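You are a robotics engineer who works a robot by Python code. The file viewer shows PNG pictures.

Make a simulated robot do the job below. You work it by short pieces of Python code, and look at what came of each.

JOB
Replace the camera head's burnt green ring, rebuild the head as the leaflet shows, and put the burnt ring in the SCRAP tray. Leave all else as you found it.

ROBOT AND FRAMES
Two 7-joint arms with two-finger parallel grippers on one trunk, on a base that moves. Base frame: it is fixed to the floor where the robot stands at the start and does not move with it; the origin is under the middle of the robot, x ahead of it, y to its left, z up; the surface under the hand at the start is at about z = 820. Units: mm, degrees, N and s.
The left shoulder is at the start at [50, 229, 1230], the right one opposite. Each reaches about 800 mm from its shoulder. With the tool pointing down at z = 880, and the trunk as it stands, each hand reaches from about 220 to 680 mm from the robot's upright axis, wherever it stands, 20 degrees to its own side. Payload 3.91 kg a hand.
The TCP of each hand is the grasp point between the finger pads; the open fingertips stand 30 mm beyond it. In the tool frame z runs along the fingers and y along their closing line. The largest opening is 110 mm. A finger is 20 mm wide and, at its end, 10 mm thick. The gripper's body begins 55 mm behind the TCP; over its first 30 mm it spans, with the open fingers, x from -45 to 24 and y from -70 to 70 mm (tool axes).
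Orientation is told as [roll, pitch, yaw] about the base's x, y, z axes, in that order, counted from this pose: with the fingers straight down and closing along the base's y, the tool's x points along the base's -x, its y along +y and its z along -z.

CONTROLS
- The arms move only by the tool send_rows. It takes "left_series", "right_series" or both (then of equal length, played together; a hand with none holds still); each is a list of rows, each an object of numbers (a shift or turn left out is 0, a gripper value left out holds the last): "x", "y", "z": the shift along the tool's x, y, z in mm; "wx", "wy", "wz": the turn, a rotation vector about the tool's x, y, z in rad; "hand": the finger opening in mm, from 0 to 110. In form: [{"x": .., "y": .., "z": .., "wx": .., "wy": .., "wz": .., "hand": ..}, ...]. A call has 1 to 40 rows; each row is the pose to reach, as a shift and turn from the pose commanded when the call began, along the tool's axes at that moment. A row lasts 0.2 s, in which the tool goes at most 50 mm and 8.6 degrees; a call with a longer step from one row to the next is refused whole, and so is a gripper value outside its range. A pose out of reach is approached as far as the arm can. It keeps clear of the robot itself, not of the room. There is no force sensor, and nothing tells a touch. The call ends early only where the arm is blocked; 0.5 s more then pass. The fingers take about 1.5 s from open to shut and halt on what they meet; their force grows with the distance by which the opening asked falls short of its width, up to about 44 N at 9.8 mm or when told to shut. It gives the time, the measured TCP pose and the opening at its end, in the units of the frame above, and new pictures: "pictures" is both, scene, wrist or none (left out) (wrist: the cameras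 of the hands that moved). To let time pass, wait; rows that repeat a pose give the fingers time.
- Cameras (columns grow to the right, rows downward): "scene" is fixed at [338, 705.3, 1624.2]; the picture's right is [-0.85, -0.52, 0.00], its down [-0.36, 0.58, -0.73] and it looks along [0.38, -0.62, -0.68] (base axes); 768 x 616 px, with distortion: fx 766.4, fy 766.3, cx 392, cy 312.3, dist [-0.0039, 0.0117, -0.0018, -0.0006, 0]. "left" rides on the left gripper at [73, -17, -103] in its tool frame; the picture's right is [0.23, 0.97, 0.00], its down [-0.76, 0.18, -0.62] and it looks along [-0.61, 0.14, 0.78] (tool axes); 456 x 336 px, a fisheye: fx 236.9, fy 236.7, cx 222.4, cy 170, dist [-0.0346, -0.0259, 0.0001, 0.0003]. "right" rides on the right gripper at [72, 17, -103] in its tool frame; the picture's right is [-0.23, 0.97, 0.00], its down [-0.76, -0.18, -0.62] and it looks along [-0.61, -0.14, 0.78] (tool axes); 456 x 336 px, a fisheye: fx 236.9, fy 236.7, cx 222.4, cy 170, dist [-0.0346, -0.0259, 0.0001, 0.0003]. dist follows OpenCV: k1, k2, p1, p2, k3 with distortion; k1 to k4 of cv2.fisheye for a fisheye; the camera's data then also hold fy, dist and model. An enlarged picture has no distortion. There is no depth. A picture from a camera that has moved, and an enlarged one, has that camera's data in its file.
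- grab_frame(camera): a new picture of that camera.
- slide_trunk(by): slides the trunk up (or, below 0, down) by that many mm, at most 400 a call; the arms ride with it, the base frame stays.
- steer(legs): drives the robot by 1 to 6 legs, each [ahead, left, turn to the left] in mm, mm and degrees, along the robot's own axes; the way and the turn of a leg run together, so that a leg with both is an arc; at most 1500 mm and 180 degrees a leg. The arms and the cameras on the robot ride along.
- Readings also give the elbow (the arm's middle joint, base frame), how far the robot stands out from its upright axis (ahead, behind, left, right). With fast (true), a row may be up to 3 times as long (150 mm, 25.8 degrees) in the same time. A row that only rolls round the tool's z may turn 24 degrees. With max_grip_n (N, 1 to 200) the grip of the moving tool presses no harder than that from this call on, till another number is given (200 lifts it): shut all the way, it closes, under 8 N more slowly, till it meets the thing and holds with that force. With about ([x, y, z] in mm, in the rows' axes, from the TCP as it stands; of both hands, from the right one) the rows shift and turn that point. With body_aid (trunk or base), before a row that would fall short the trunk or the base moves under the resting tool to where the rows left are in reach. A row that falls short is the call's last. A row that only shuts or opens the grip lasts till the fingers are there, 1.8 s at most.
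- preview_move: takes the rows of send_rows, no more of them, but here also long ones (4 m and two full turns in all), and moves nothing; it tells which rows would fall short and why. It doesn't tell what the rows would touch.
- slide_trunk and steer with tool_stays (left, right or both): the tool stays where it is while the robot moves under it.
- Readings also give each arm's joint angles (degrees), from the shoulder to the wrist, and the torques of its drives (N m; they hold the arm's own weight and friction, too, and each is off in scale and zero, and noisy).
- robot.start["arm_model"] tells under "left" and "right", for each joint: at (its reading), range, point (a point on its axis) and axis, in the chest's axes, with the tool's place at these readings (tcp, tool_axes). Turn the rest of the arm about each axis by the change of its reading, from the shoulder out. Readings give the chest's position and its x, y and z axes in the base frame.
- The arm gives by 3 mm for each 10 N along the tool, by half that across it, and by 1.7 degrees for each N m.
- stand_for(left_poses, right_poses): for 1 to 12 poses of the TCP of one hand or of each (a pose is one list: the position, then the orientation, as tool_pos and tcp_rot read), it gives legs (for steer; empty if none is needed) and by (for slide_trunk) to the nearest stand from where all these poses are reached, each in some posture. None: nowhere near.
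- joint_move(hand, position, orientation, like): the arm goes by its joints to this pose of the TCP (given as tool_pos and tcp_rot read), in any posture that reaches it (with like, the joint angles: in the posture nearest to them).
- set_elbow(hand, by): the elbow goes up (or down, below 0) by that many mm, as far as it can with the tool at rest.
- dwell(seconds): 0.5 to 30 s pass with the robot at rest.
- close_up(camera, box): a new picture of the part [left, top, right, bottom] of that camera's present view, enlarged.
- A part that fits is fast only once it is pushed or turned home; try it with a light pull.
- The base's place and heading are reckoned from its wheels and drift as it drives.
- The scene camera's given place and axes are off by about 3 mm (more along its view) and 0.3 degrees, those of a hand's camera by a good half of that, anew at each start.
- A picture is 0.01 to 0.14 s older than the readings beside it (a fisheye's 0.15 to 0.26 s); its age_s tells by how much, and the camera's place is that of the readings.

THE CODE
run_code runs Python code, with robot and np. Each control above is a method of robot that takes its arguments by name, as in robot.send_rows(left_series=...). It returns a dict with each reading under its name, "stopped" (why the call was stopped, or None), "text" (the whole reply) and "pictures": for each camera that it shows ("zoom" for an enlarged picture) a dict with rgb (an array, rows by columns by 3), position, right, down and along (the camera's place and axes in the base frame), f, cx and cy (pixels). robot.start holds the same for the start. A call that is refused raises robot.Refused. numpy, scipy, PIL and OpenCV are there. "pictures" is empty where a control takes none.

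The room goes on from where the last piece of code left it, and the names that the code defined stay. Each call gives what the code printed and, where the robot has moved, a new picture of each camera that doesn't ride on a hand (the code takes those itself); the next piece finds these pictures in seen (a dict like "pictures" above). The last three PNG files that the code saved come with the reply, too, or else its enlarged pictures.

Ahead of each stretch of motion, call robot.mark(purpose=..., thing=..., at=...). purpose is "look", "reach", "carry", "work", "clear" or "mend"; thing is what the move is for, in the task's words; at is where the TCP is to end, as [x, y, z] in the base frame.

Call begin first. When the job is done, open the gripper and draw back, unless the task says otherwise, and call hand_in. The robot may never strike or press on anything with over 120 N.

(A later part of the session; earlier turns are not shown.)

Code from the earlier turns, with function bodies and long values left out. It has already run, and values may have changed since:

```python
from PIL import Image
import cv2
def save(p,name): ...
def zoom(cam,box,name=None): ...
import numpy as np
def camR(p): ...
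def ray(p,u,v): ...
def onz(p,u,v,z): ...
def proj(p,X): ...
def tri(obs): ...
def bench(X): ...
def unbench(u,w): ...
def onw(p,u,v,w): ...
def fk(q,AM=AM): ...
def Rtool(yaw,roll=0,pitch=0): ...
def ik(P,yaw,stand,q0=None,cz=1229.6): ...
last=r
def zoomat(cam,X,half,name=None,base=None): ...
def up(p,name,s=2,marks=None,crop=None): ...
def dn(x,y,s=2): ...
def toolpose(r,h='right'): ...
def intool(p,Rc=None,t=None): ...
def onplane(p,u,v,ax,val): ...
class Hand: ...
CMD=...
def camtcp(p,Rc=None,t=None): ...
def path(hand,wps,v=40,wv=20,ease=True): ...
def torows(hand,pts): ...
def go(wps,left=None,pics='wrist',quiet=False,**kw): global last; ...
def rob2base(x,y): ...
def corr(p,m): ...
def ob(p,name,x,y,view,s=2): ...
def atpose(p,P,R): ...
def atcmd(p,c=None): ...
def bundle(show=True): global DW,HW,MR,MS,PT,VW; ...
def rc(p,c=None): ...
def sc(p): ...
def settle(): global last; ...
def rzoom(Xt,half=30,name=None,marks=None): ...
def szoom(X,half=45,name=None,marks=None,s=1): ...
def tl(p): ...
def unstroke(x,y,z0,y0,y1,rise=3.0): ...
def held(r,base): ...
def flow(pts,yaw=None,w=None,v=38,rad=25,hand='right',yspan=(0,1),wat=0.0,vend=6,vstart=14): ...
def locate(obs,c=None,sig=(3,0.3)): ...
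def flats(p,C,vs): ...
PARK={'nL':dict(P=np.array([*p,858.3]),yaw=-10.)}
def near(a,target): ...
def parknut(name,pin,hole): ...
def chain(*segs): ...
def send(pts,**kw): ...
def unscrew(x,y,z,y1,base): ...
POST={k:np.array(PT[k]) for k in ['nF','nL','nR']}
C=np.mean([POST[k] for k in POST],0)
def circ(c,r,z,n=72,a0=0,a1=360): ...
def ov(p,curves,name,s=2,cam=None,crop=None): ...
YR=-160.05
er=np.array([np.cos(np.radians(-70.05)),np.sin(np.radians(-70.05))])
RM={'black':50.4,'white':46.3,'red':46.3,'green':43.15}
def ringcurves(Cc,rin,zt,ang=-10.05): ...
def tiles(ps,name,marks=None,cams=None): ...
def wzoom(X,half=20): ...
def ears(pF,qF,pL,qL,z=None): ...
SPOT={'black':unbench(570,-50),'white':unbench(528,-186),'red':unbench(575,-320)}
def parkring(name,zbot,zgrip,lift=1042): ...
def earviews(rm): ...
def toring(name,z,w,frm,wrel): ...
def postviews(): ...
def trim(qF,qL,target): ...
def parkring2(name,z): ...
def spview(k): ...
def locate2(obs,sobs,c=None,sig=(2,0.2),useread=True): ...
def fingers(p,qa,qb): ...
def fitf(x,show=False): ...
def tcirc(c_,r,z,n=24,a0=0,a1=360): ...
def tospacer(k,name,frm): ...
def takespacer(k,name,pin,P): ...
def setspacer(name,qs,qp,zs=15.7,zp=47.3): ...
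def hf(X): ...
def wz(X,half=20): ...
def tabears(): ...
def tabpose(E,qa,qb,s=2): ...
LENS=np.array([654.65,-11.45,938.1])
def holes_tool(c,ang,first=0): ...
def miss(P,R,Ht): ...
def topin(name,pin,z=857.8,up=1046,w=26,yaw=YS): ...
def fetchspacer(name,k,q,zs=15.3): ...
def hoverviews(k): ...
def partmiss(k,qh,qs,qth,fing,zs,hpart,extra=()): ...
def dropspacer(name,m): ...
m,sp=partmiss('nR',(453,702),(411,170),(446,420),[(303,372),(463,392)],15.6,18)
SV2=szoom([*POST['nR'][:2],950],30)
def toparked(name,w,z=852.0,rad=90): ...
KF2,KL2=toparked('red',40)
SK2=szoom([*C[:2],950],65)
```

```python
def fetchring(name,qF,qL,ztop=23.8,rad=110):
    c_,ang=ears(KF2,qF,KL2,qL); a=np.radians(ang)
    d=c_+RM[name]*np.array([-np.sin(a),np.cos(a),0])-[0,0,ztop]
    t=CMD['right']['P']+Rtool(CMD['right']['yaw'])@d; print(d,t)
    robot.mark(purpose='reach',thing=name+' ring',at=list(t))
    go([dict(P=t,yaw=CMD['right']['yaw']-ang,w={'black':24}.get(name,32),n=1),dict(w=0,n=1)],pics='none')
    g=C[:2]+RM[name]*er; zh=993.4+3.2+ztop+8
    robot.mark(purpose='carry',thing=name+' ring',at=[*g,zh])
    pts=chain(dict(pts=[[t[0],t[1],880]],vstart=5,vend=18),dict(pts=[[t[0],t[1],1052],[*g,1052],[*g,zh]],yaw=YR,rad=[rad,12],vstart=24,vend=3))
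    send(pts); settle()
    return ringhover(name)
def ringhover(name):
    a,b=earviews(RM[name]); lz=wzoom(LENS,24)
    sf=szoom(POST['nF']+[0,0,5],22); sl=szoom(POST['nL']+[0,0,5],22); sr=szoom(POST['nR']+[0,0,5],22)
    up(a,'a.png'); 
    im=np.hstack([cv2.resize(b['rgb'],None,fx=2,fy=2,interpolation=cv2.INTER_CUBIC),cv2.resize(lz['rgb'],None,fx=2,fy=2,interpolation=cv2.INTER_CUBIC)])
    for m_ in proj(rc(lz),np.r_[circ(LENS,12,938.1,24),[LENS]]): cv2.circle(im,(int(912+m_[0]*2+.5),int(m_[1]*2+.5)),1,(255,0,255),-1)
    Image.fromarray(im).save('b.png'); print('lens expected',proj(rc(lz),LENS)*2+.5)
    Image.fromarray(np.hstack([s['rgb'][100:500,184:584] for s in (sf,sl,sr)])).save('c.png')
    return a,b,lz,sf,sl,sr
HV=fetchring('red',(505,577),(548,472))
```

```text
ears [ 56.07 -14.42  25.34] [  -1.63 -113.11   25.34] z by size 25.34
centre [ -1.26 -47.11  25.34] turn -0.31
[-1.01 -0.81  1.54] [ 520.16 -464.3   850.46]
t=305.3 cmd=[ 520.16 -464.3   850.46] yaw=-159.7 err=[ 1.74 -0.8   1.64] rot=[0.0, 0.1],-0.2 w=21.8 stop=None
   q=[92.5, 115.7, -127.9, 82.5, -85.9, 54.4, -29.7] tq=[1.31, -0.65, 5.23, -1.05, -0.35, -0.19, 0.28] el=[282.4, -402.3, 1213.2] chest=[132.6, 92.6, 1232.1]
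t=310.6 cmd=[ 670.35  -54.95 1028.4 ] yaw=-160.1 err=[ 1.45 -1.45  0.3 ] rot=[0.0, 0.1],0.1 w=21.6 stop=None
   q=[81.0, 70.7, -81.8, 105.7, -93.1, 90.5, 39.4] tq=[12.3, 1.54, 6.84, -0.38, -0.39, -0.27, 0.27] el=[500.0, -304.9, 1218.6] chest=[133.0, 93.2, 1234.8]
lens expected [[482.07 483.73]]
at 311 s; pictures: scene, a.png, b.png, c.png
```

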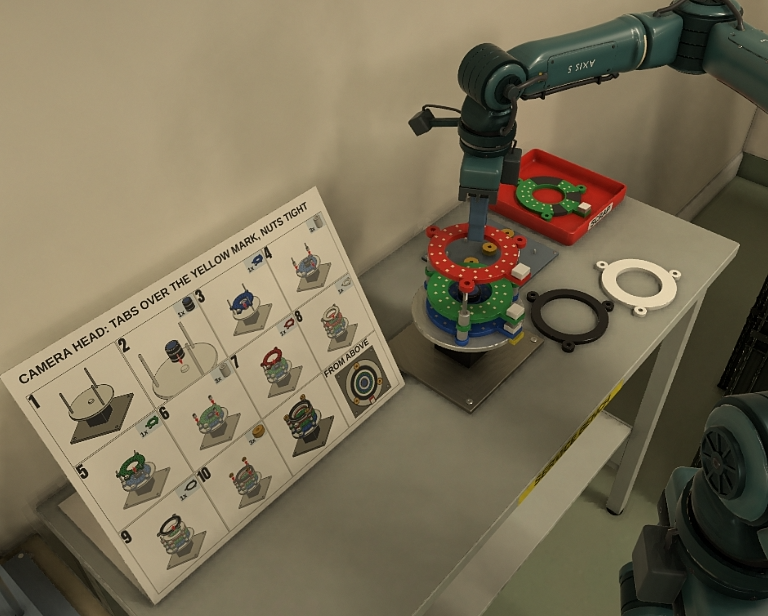

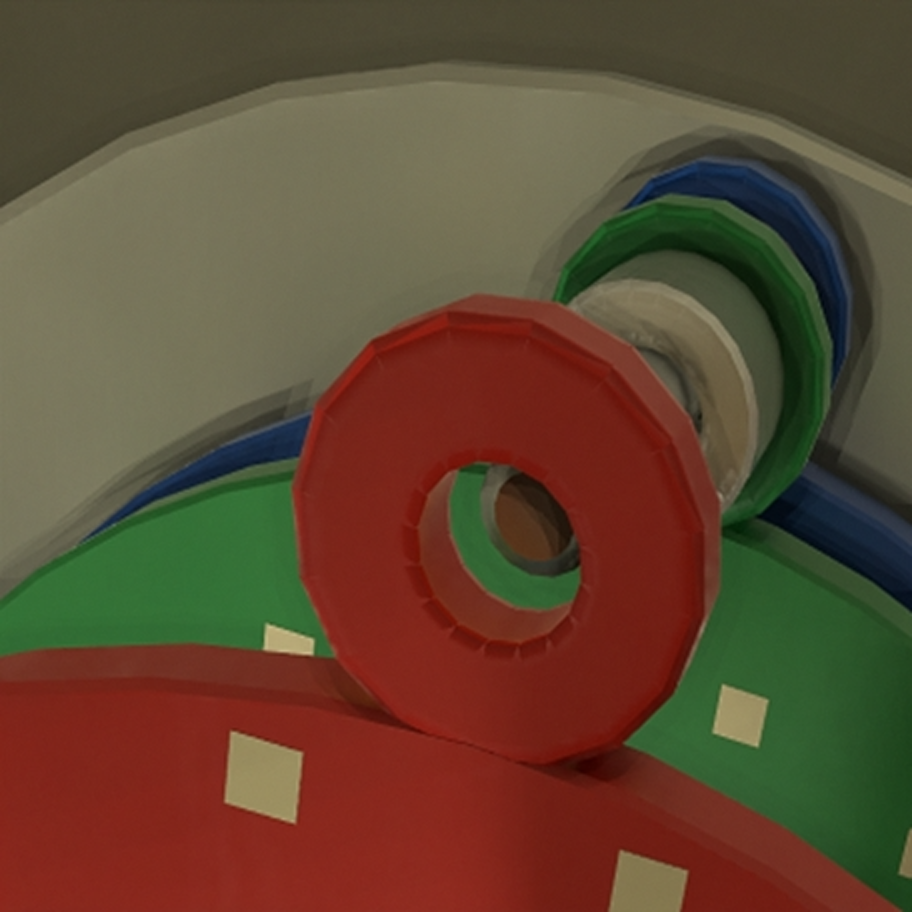

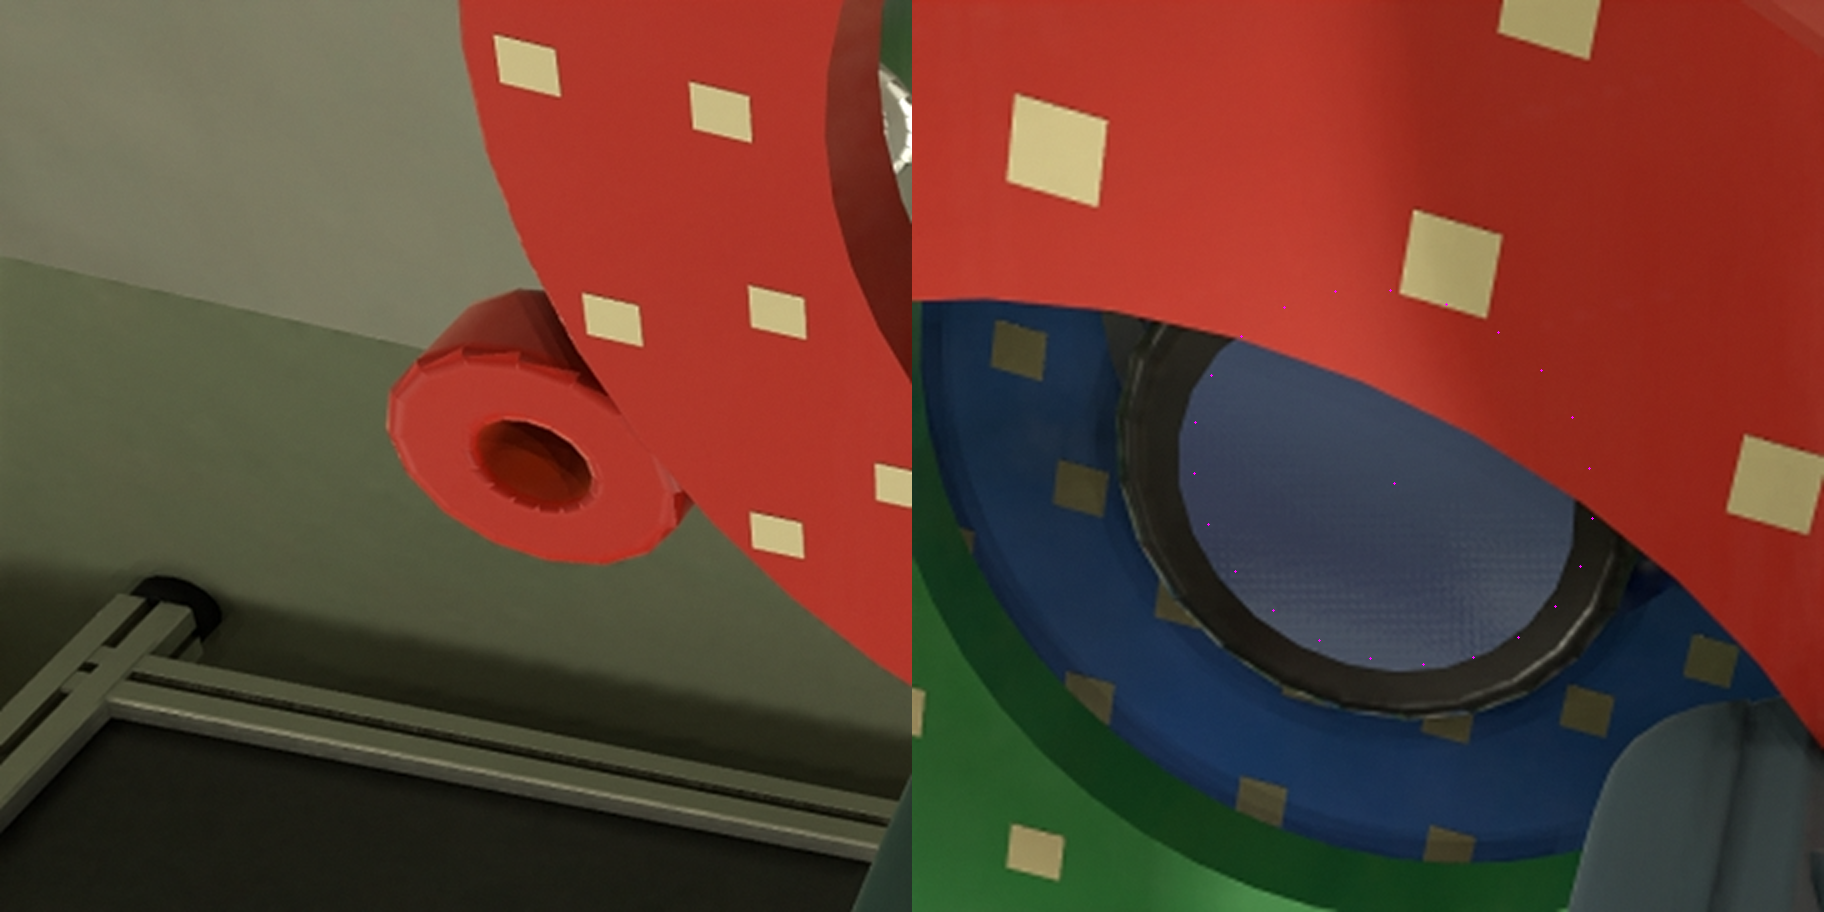

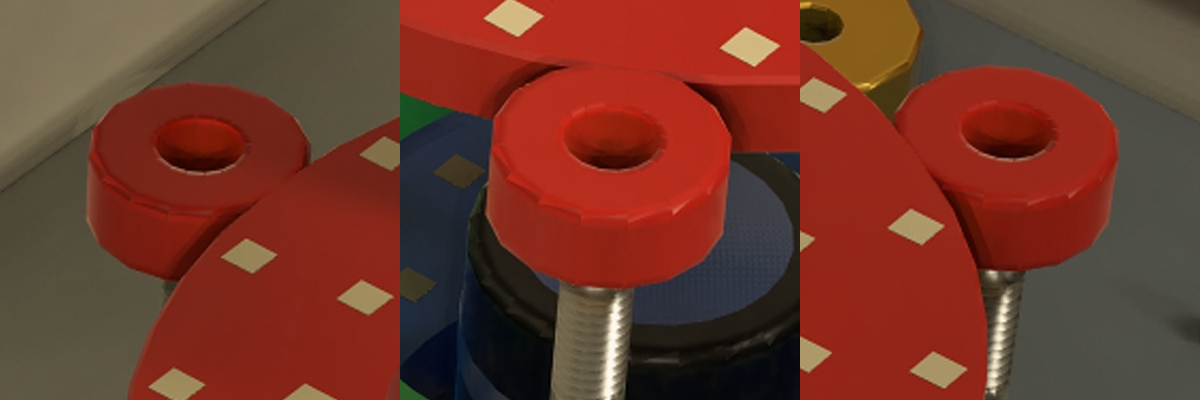

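```python
def ringmiss(HV,qF,qL,qtip,qlens,sF,sL,sR):
    a,b,lz,sf,sl,sr=HV
    c_,ang=ears(a,qF,b,qL); Ht=holes_tool(c_,ang,30)
    ob_=[(lz,LENS,qlens)] if qlens else []
    if qtip: ob_+=[(a,POST['nF'],qtip)]
    so=[(sf,Ht[0],(sF[0]+184,sF[1]+100)),(sl,Ht[1],(sL[0]-400+184,sL[1]+100)),(sr,Ht[2],(sR[0]-800+184,sR[1]+100))]
    P,R=locate2(ob_,so,sig=(2,0.2),useread=False)
    sh,th=miss(P,R,Ht); gap=np.mean([(P+R@h)[2]-8-993.35 for h in Ht])
    return sh,th,gap
sh,th,gap=ringmiss(HV,(500,552),(532,465),(539,515),(466,490),(200,142),(614,136),(1007,129))
```

```text
ears [ 57.22 -14.03  24.38] [  -0.29 -112.83   24.38] z by size 24.38
centre [ -0.05 -46.83  24.38] turn -0.21
offset [ 0.69 -1.18  1.09] read [ 1.45 -1.55  0.6 ] rot [ 0.04 -0.2   0.15] res/sig [0.82 0.39 0.17 0.66 0.82]
post minus hole [[ -0.52   0.32 -12.07]
 [ -0.04   0.87 -11.66]
 [ -0.72   1.01 -11.57]] turn -0.36 TCP shift [-0.7   0.63] gap [4.07 3.66 3.57]
at 311 s; pictures: none, as the robot has not moved
```

```python
def dropring(name,sh,th,gap,zbot,rin):
    t=CMD['right']['P']+[*sh,0]; yw=CMD['right']['yaw']+th; zf=t[2]-gap-(993.35-zbot)-0.8
    robot.mark(purpose='carry',thing=name+' ring',at=[t[0],t[1],zf])
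    r=go([dict(P=t-[0,0,0.8],yaw=yw,n=1),dict(P=t-[0,0,gap+2],n=2),dict(P=t-[0,0,gap+7],n=1)],pics='none')
    if r['right_tool_pos'][2]-CMD['right']['P'][2]>3.5: print('CAUGHT'); return False
    send(chain(dict(pts=[[t[0],t[1],zf]],v=10,vstart=7,vend=3))); settle()
    print(last['right_joint torques'])
    s=szoom([*C[:2],965],65); ov(s,[circ(C,58,zbot+8,60),circ(C,rin,zbot+8,40)],'c.png',cam=sc(s),s=1)
    a,b=earviews(RM[name]); tiles([a,b,HV[0],HV[1]],'a.png')
    return True
dropring('red',sh,th,gap,955.6,36)
```

```text
t=312.3 cmd=[ 669.65  -54.32 1017.67] yaw=-160.4 err=[ 0.65 -1.38  1.63] rot=[0.1, 0.0],0.1 w=21.6 stop=None
   q=[79.7, 70.5, -82.3, 105.9, -94.0, 89.1, 40.1] tq=[11.72, 1.04, 6.93, 0.14, 0.13, -0.48, 0.37] el=[499.9, -303.6, 1213.8] chest=[133.1, 93.0, 1234.8]
t=313.6 cmd=[669.65 -54.32 986.12] yaw=-160.4 err=[ 1.15 -0.78  3.78] rot=[-0.1, 0.6],0.0 w=21.8 stop=None
   q=[76.3, 70.2, -83.5, 105.3, -96.5, 84.6, 40.2] tq=[10.36, -0.52, 5.47, 0.45, 0.4, -0.61, 0.35] el=[502.3, -305.0, 1206.1] chest=[132.7, 92.7, 1234.9]
[10.7, -0.35, 5.44, 0.95, 0.41, -0.7, 0.38]
at 314 s; pictures: scene, c.png, a.png
```

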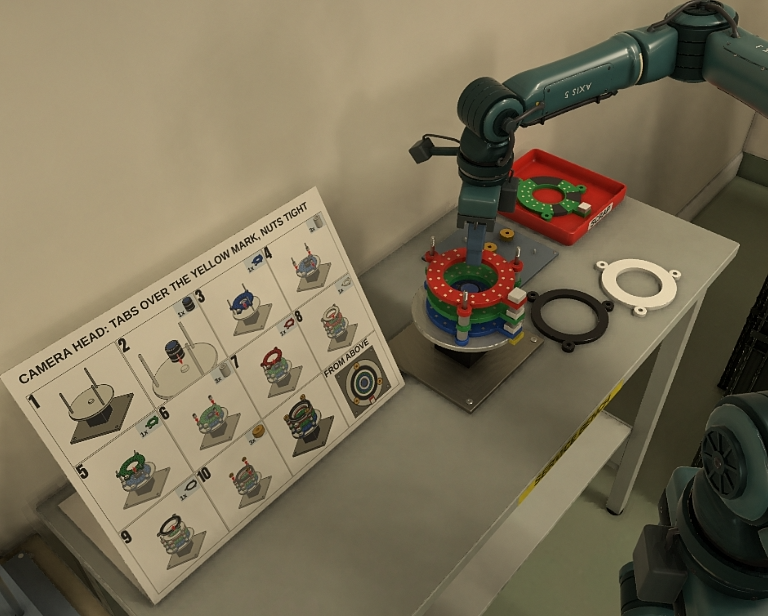

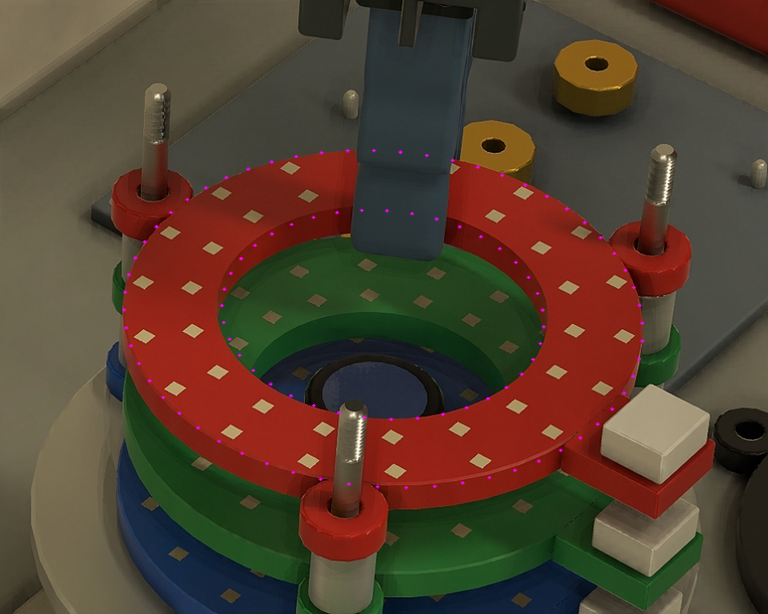

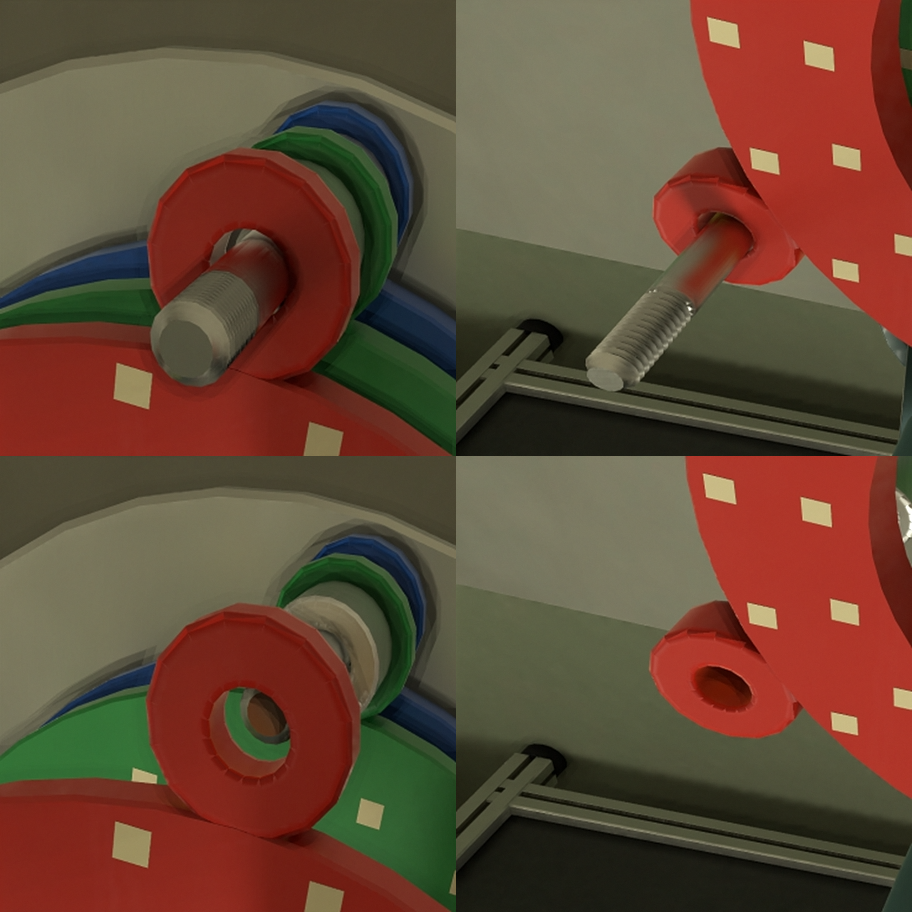

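```python
robot.mark(purpose='clear',thing='red ring',at=list(CMD['right']['P']))
go([dict(w=38,n=1)],pics='none',quiet=True)
KF2,KL2=toparked('white',40,rad=70)
s=szoom([*C[:2],965],65); ov(s,[circ(C,58,963.6,60),circ(C,36,963.6,40)],'c.png',cam=sc(s),s=1)
```

```text
t=319.1 cmd=[ 500.08 -324.32  852.  ] yaw=-160.1 err=[0.52 0.12 1.6 ] rot=[0.1, 0.1],-0.0 w=39.3 stop=None
   q=[80.5, 114.3, -124.3, 111.3, -104.3, 48.8, 6.0] tq=[2.3, 1.86, 4.67, 0.07, -0.41, -0.21, 0.29] el=[290.5, -405.8, 1245.7] chest=[132.1, 92.8, 1237.7]
at 320 s; pictures: scene, a.png, b.png, c.png
```

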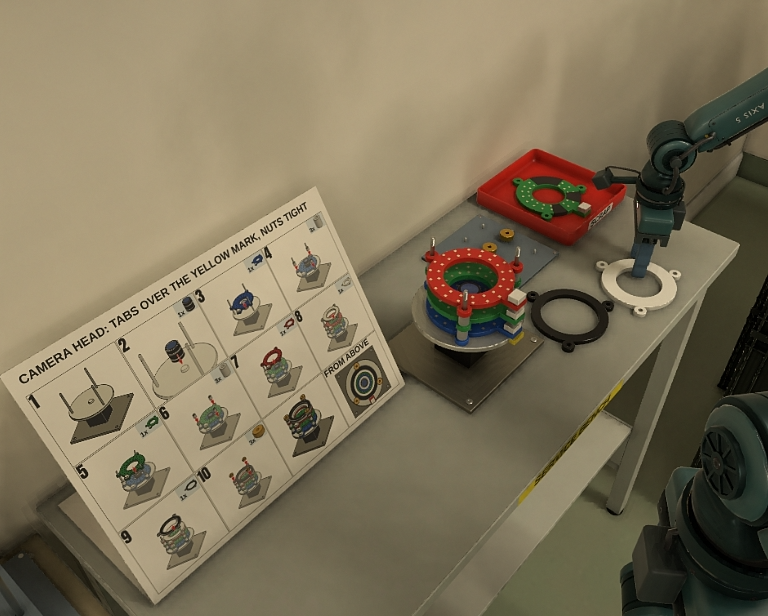

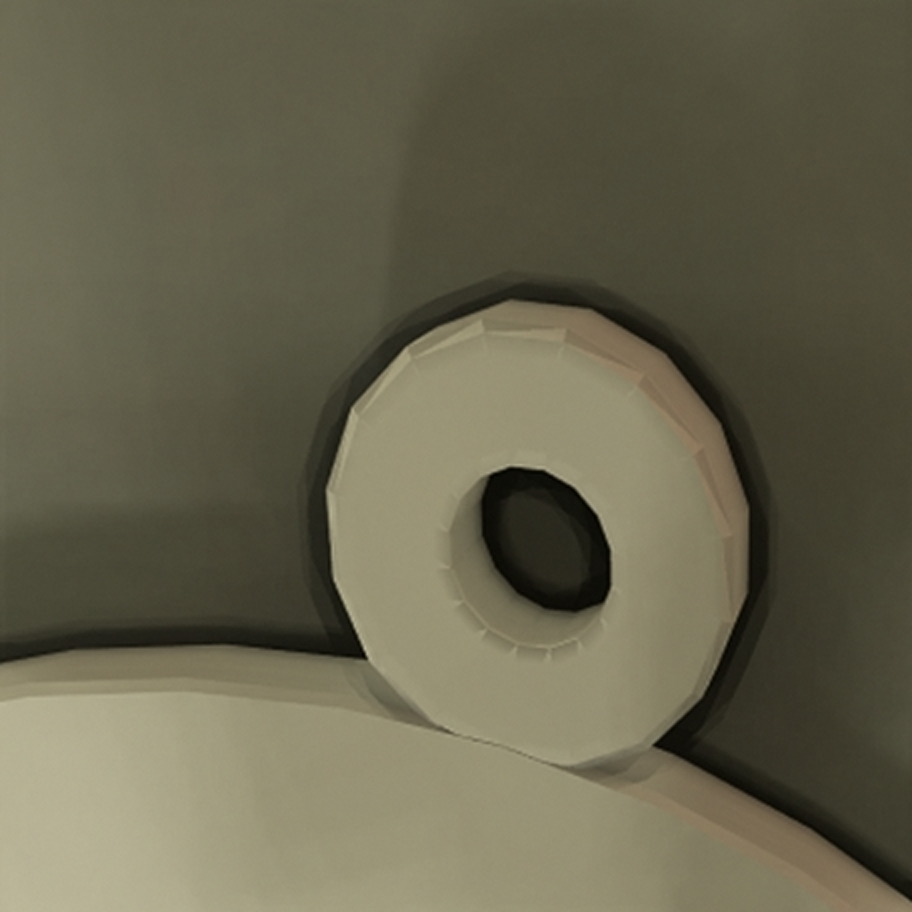

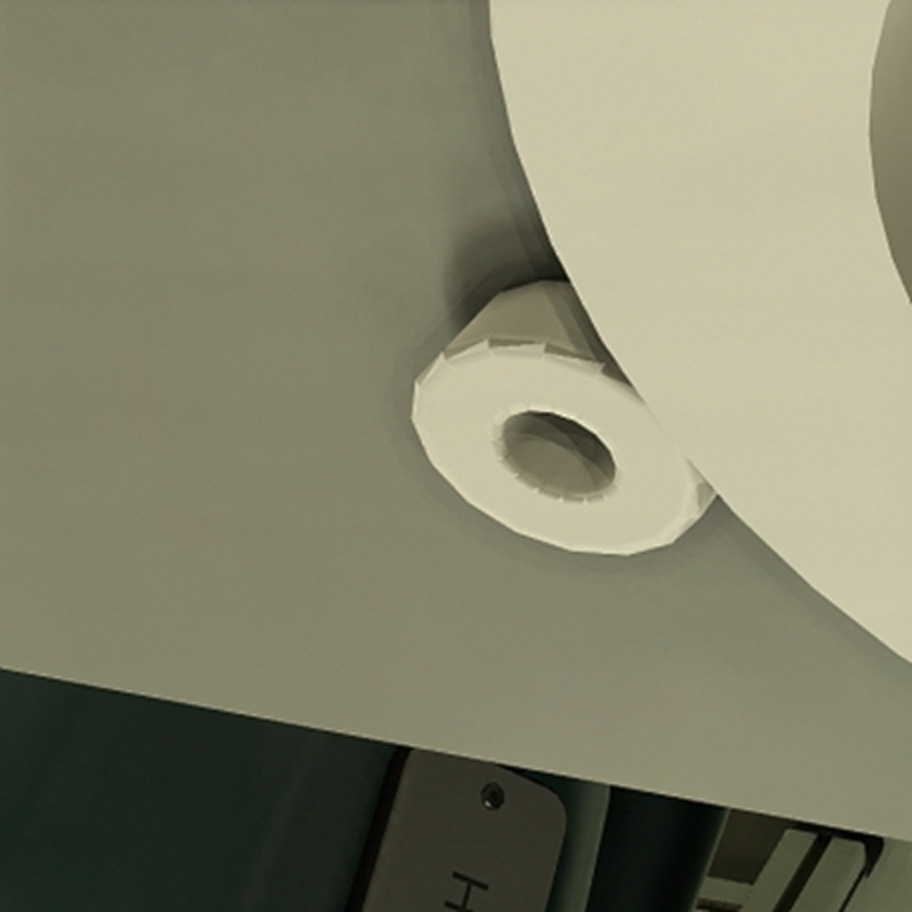

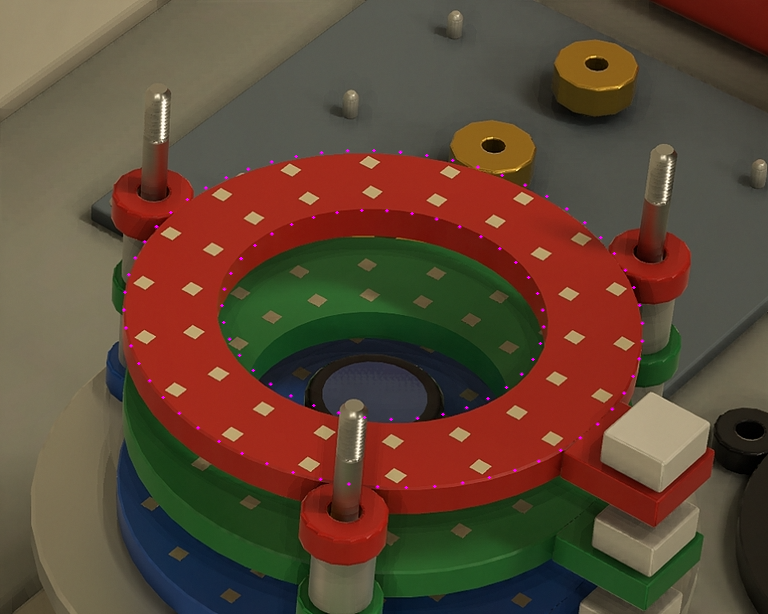

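```python
HV=fetchring('white',(531,557),(558,454),ztop=24.0,rad=80)
```

```text
ears [ 56.51 -13.08  25.93] [  -0.73 -112.04   25.93] z by size 25.93
centre [ -0.68 -46.04  25.93] turn -0.05
[-0.64  0.26  1.93] [ 499.57 -324.79  850.07]
t=320.3 cmd=[ 499.57 -324.79  850.07] yaw=-160.0 err=[0.63 0.19 1.83] rot=[0.1, 0.1],-0.1 w=22.3 stop=None
   q=[80.5, 114.0, -124.6, 111.2, -104.4, 48.4, 6.2] tq=[2.0, 1.85, 4.65, 0.25, -0.32, -0.19, 0.26] el=[288.9, -405.8, 1242.7] chest=[132.0, 92.8, 1237.7]
t=325.1 cmd=[ 670.35  -54.95 1028.6 ] yaw=-160.1 err=[ 0.15 -1.25 -0.7 ] rot=[0.2, 0.1],-0.1 w=22.2 stop=None
   q=[77.6, 70.4, -78.0, 105.9, -94.1, 91.3, 39.8] tq=[11.85, 2.01, 6.64, 0.08, -0.4, -0.26, 0.26] el=[503.2, -301.2, 1213.3] chest=[131.9, 92.3, 1235.0]
lens expected [[482.63 482.36]]
at 326 s; pictures: scene, a.png, b.png, c.png
```

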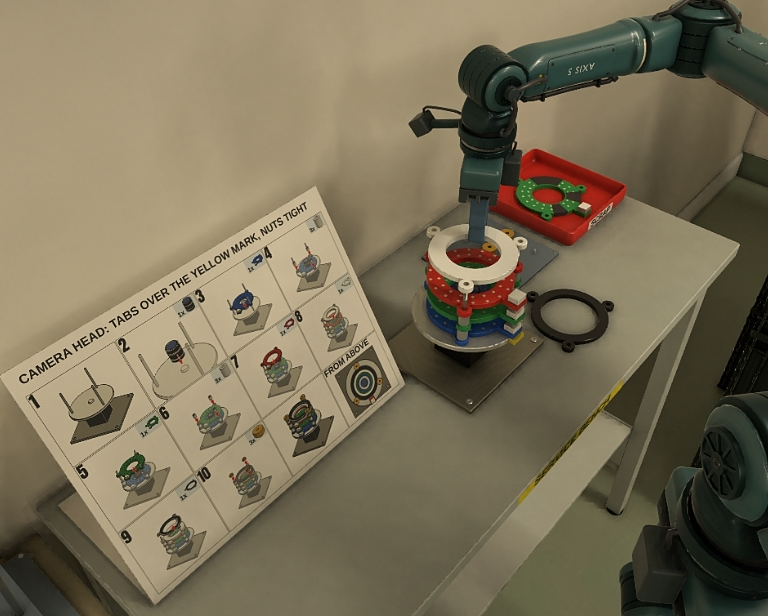

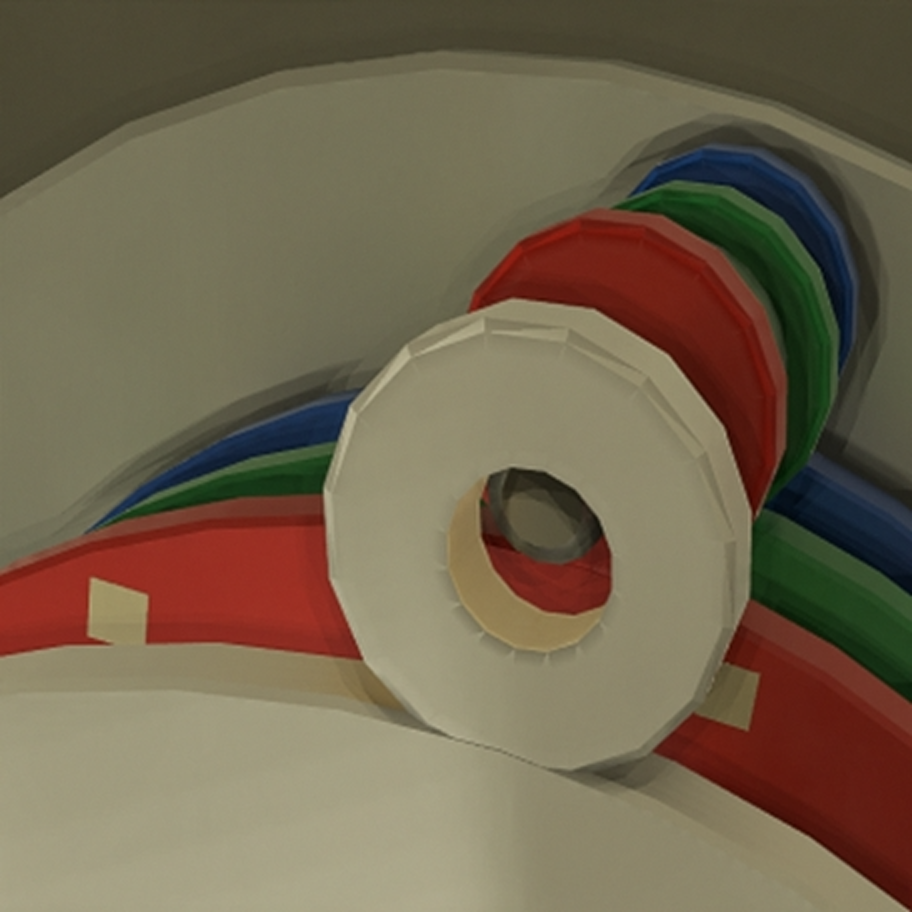

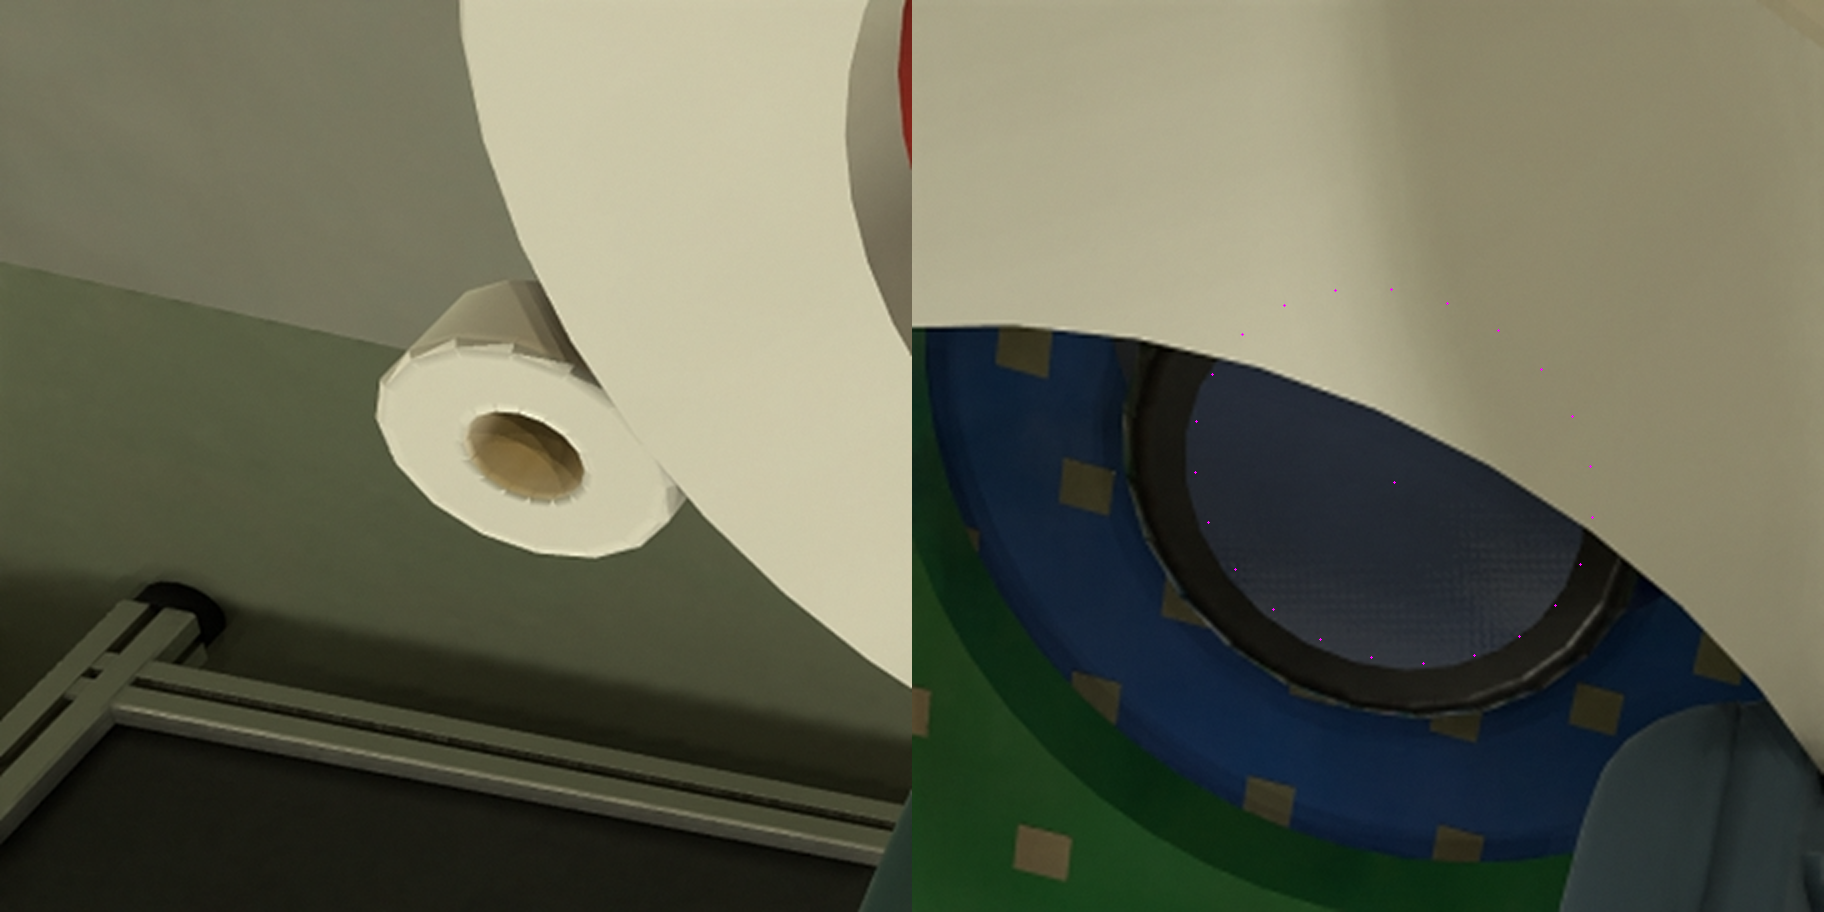

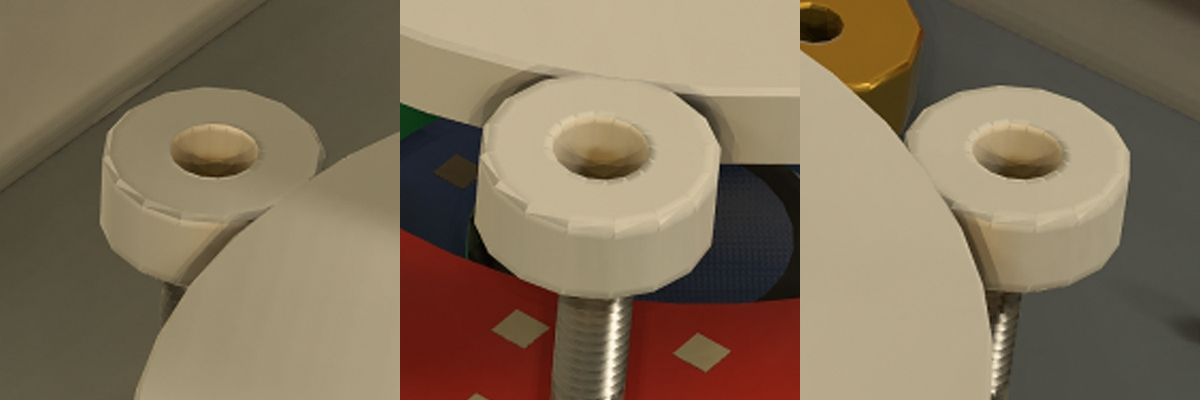

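```python
sh,th,gap=ringmiss(HV,(532,559),(526,456),(551,503),(475,487),(214,150),(601,147),(1018,150))
```

```text
ears [ 56.68 -12.61  23.95] [   0.73 -112.3    23.95] z by size 23.95
centre [ -0.07 -46.3   23.95] turn 0.7
offset [-0.18 -0.31 -0.37] read [-0.05 -1.25 -0.6 ] rot [-0.01 -0.16  0.07] res/sig [0.81 0.67 0.63 0.6  1.  ]
post minus hole [[  0.34   1.07 -11.18]
 [ -0.46   0.1  -10.77]
 [  0.8   -0.11 -10.78]] turn 0.63 TCP shift [0.71 0.53] gap [3.18 2.77 2.78]
at 326 s; pictures: none, as the robot has not moved
```

```python
dropring('white',sh,th,gap,963.6,36)
```

```text
t=326.8 cmd=[ 671.06  -54.42 1018.72] yaw=-159.4 err=[ 0.74 -1.48 -0.62] rot=[0.3, 0.1],-0.2 w=22.2 stop=None
   q=[76.5, 70.2, -78.5, 105.6, -94.9, 90.1, 39.1] tq=[12.14, 2.14, 6.74, -0.2, -0.41, -0.26, 0.26] el=[501.4, -304.2, 1210.6] chest=[131.9, 92.4, 1235.0]
t=327.9 cmd=[671.06 -54.42 995.17] yaw=-159.4 err=[-0.56 -1.88  0.33] rot=[-0.1, 0.1],0.0 w=22.2 stop=None
   q=[74.0, 69.9, -79.5, 105.1, -96.5, 87.0, 38.9] tq=[12.11, 1.93, 6.61, -0.17, -0.41, -0.24, 0.28] el=[501.6, -301.7, 1201.6] chest=[131.8, 92.3, 1235.0]
[12.35, 2.46, 6.62, 0.04, -0.34, -0.19, 0.27]
at 328 s; pictures: scene, c.png, a.png
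```

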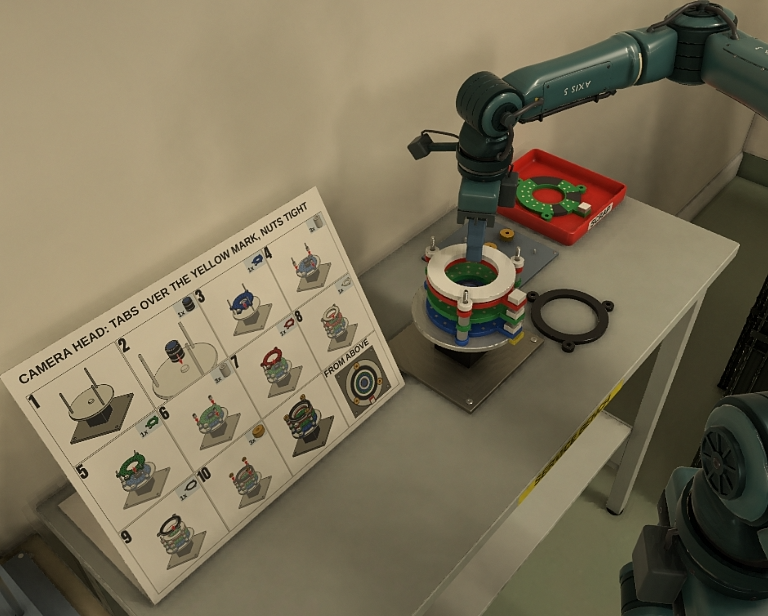

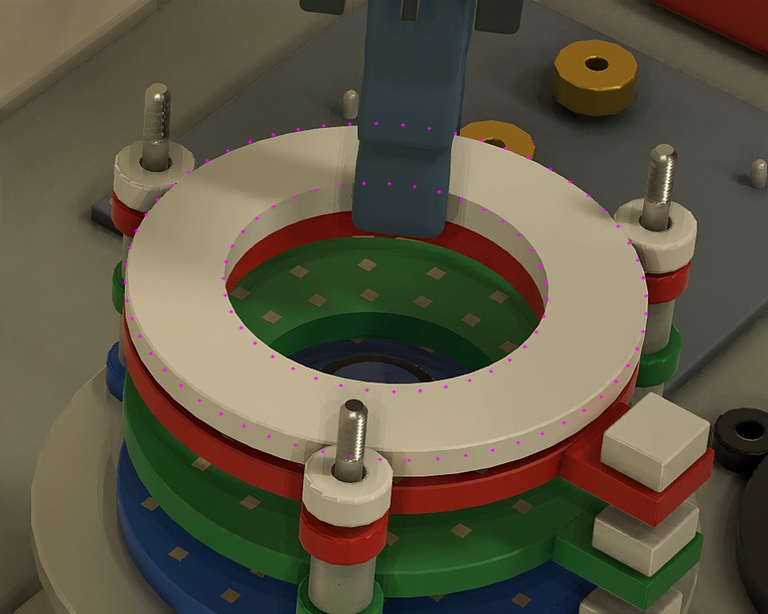

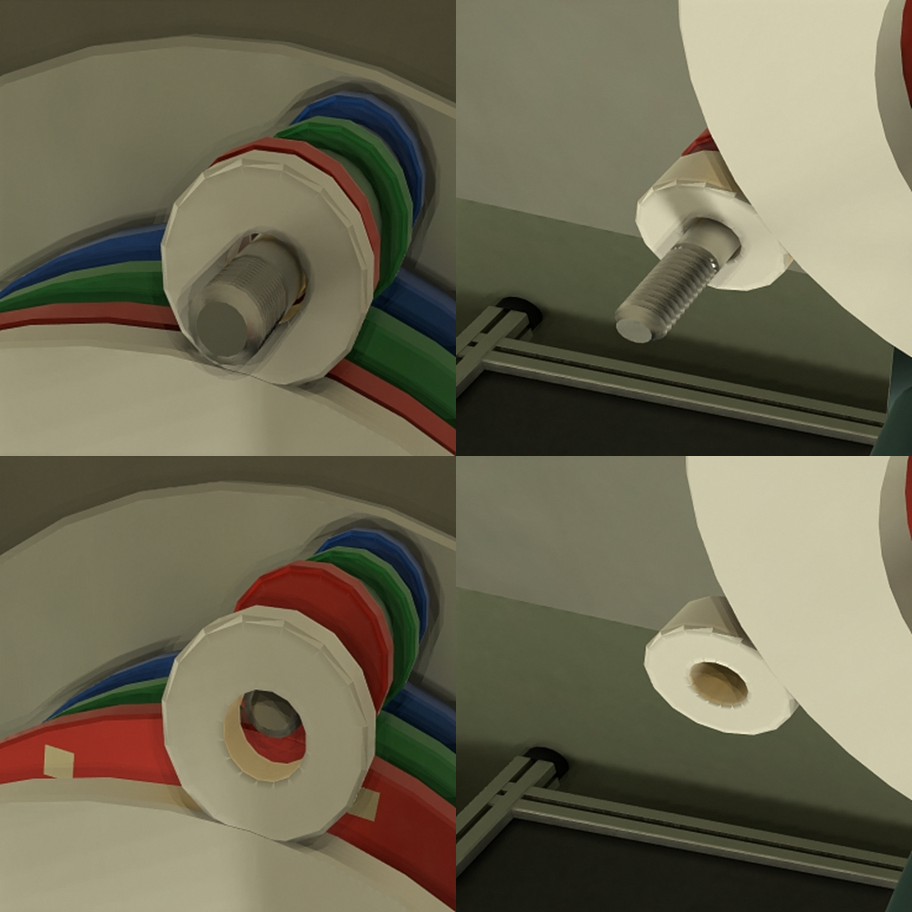

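```python
robot.mark(purpose='clear',thing='white ring',at=list(CMD['right']['P']))
go([dict(w=36,n=1)],pics='none',quiet=True)
KF2,KL2=toparked('black',32,z=851.5,rad=60)
s=szoom([*C[:2],965],65); ov(s,[circ(C,58,971.6,60),circ(C,36,971.6,40)],'c.png',cam=sc(s),s=1)
```

```text
t=332.7 cmd=[ 568.   -202.34  851.5 ] yaw=-160.1 err=[-0.2  -1.46  0.8 ] rot=[0.0, 0.1],0.1 w=32.3 stop=None
   q=[58.4, 92.6, -98.9, 113.5, -107.4, 52.6, 31.3] tq=[6.41, 5.45, 4.74, 0.53, -0.48, -0.2, 0.33] el=[404.6, -374.5, 1228.1] chest=[132.7, 93.7, 1232.7]
at 333 s; pictures: scene, a.png, b.png, c.png
```

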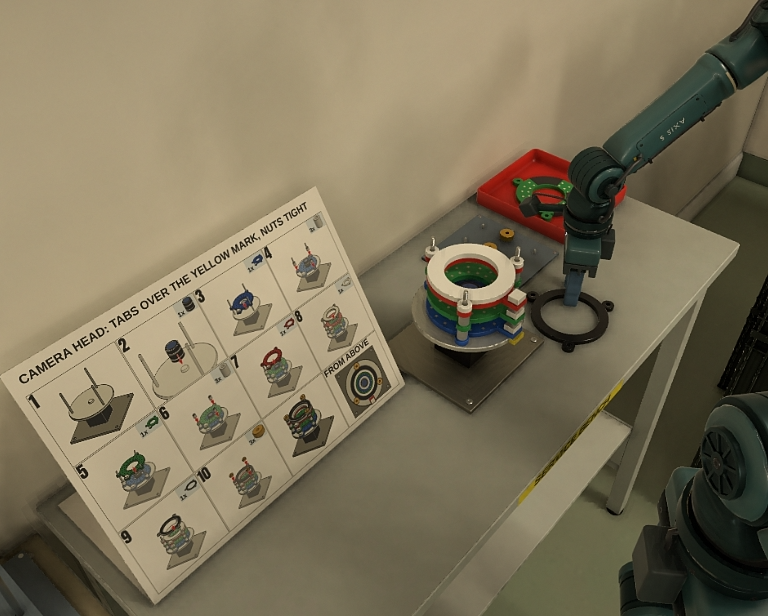

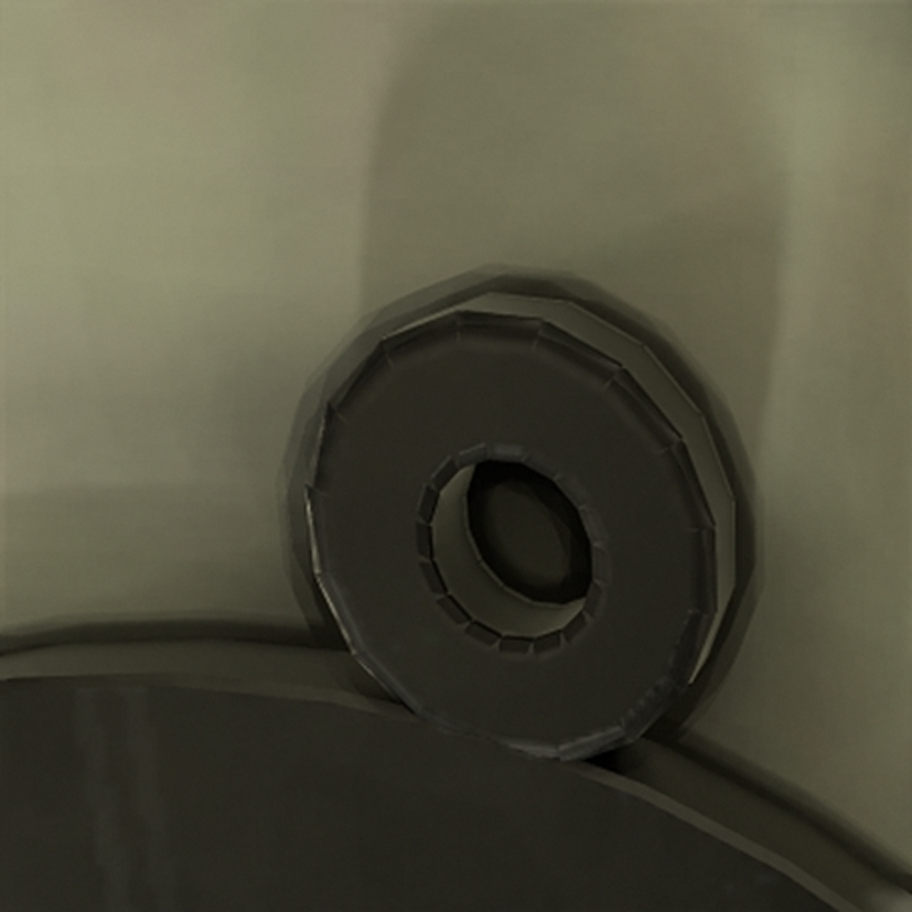

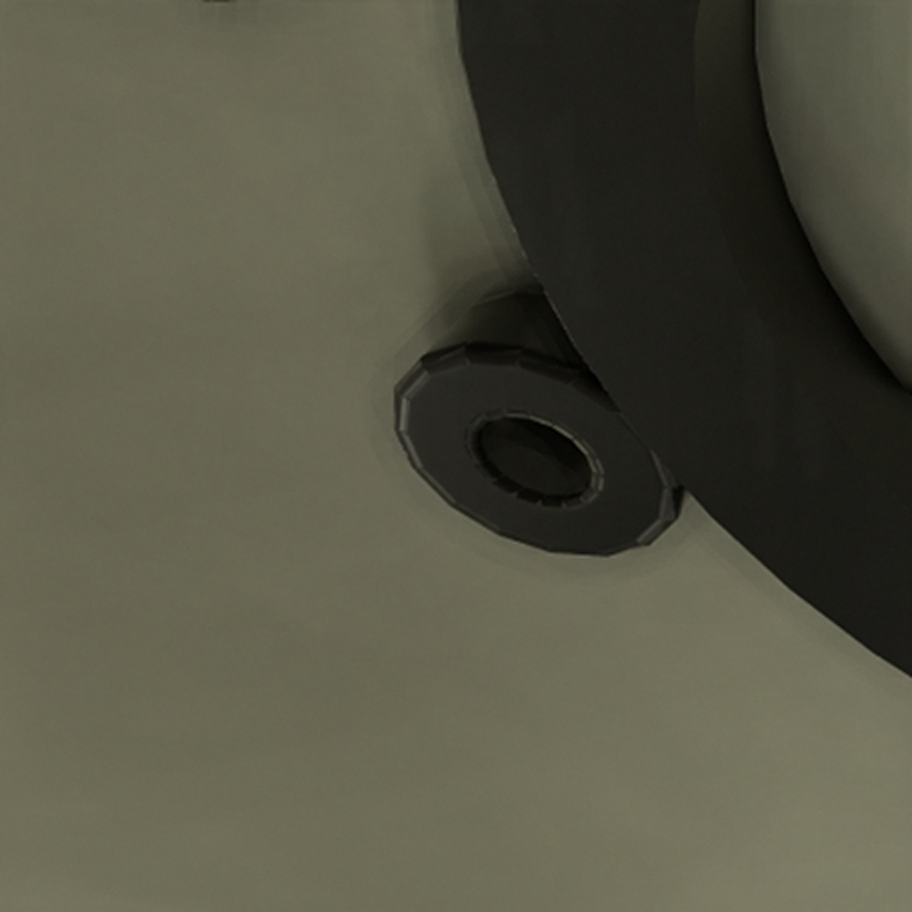

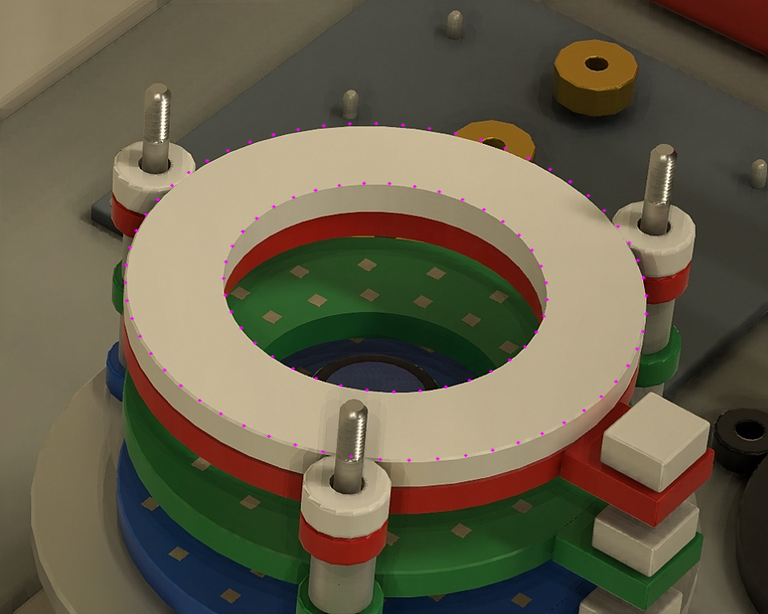

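```python
HV=fetchring('black',(512,548),(536,458),ztop=24.0,rad=24)
```

```text
ears [ 57.36 -17.86  24.84] [  -0.31 -116.57   24.84] z by size 24.84
centre [  0.03 -50.57  24.84] turn -0.29
[ 0.29 -0.17  0.84] [ 568.22 -202.08  850.66]
t=333.9 cmd=[ 568.22 -202.08  850.66] yaw=-159.8 err=[-0.92 -2.42  0.64] rot=[0.0, 0.1],-0.2 w=14.4 stop=None
   q=[58.3, 92.5, -99.0, 113.4, -107.5, 52.4, 31.3] tq=[6.45, 5.05, 4.71, 0.53, -0.37, -0.11, 0.28] el=[405.5, -374.8, 1228.6] chest=[132.6, 93.8, 1232.7]
t=338.0 cmd=[ 671.75  -58.8  1028.6 ] yaw=-160.1 err=[ 0.65 -1.5   1.3 ] rot=[0.0, 0.1],0.1 w=14.4 stop=None
   q=[77.2, 71.1, -77.3, 106.0, -94.0, 91.6, 38.9] tq=[12.19, 2.17, 6.88, 0.04, -0.43, -0.26, 0.29] el=[499.7, -308.5, 1212.4] chest=[132.4, 93.0, 1234.2]
lens expected [[481.98 483.71]]
at 339 s; pictures: scene, a.png, b.png, c.png
```

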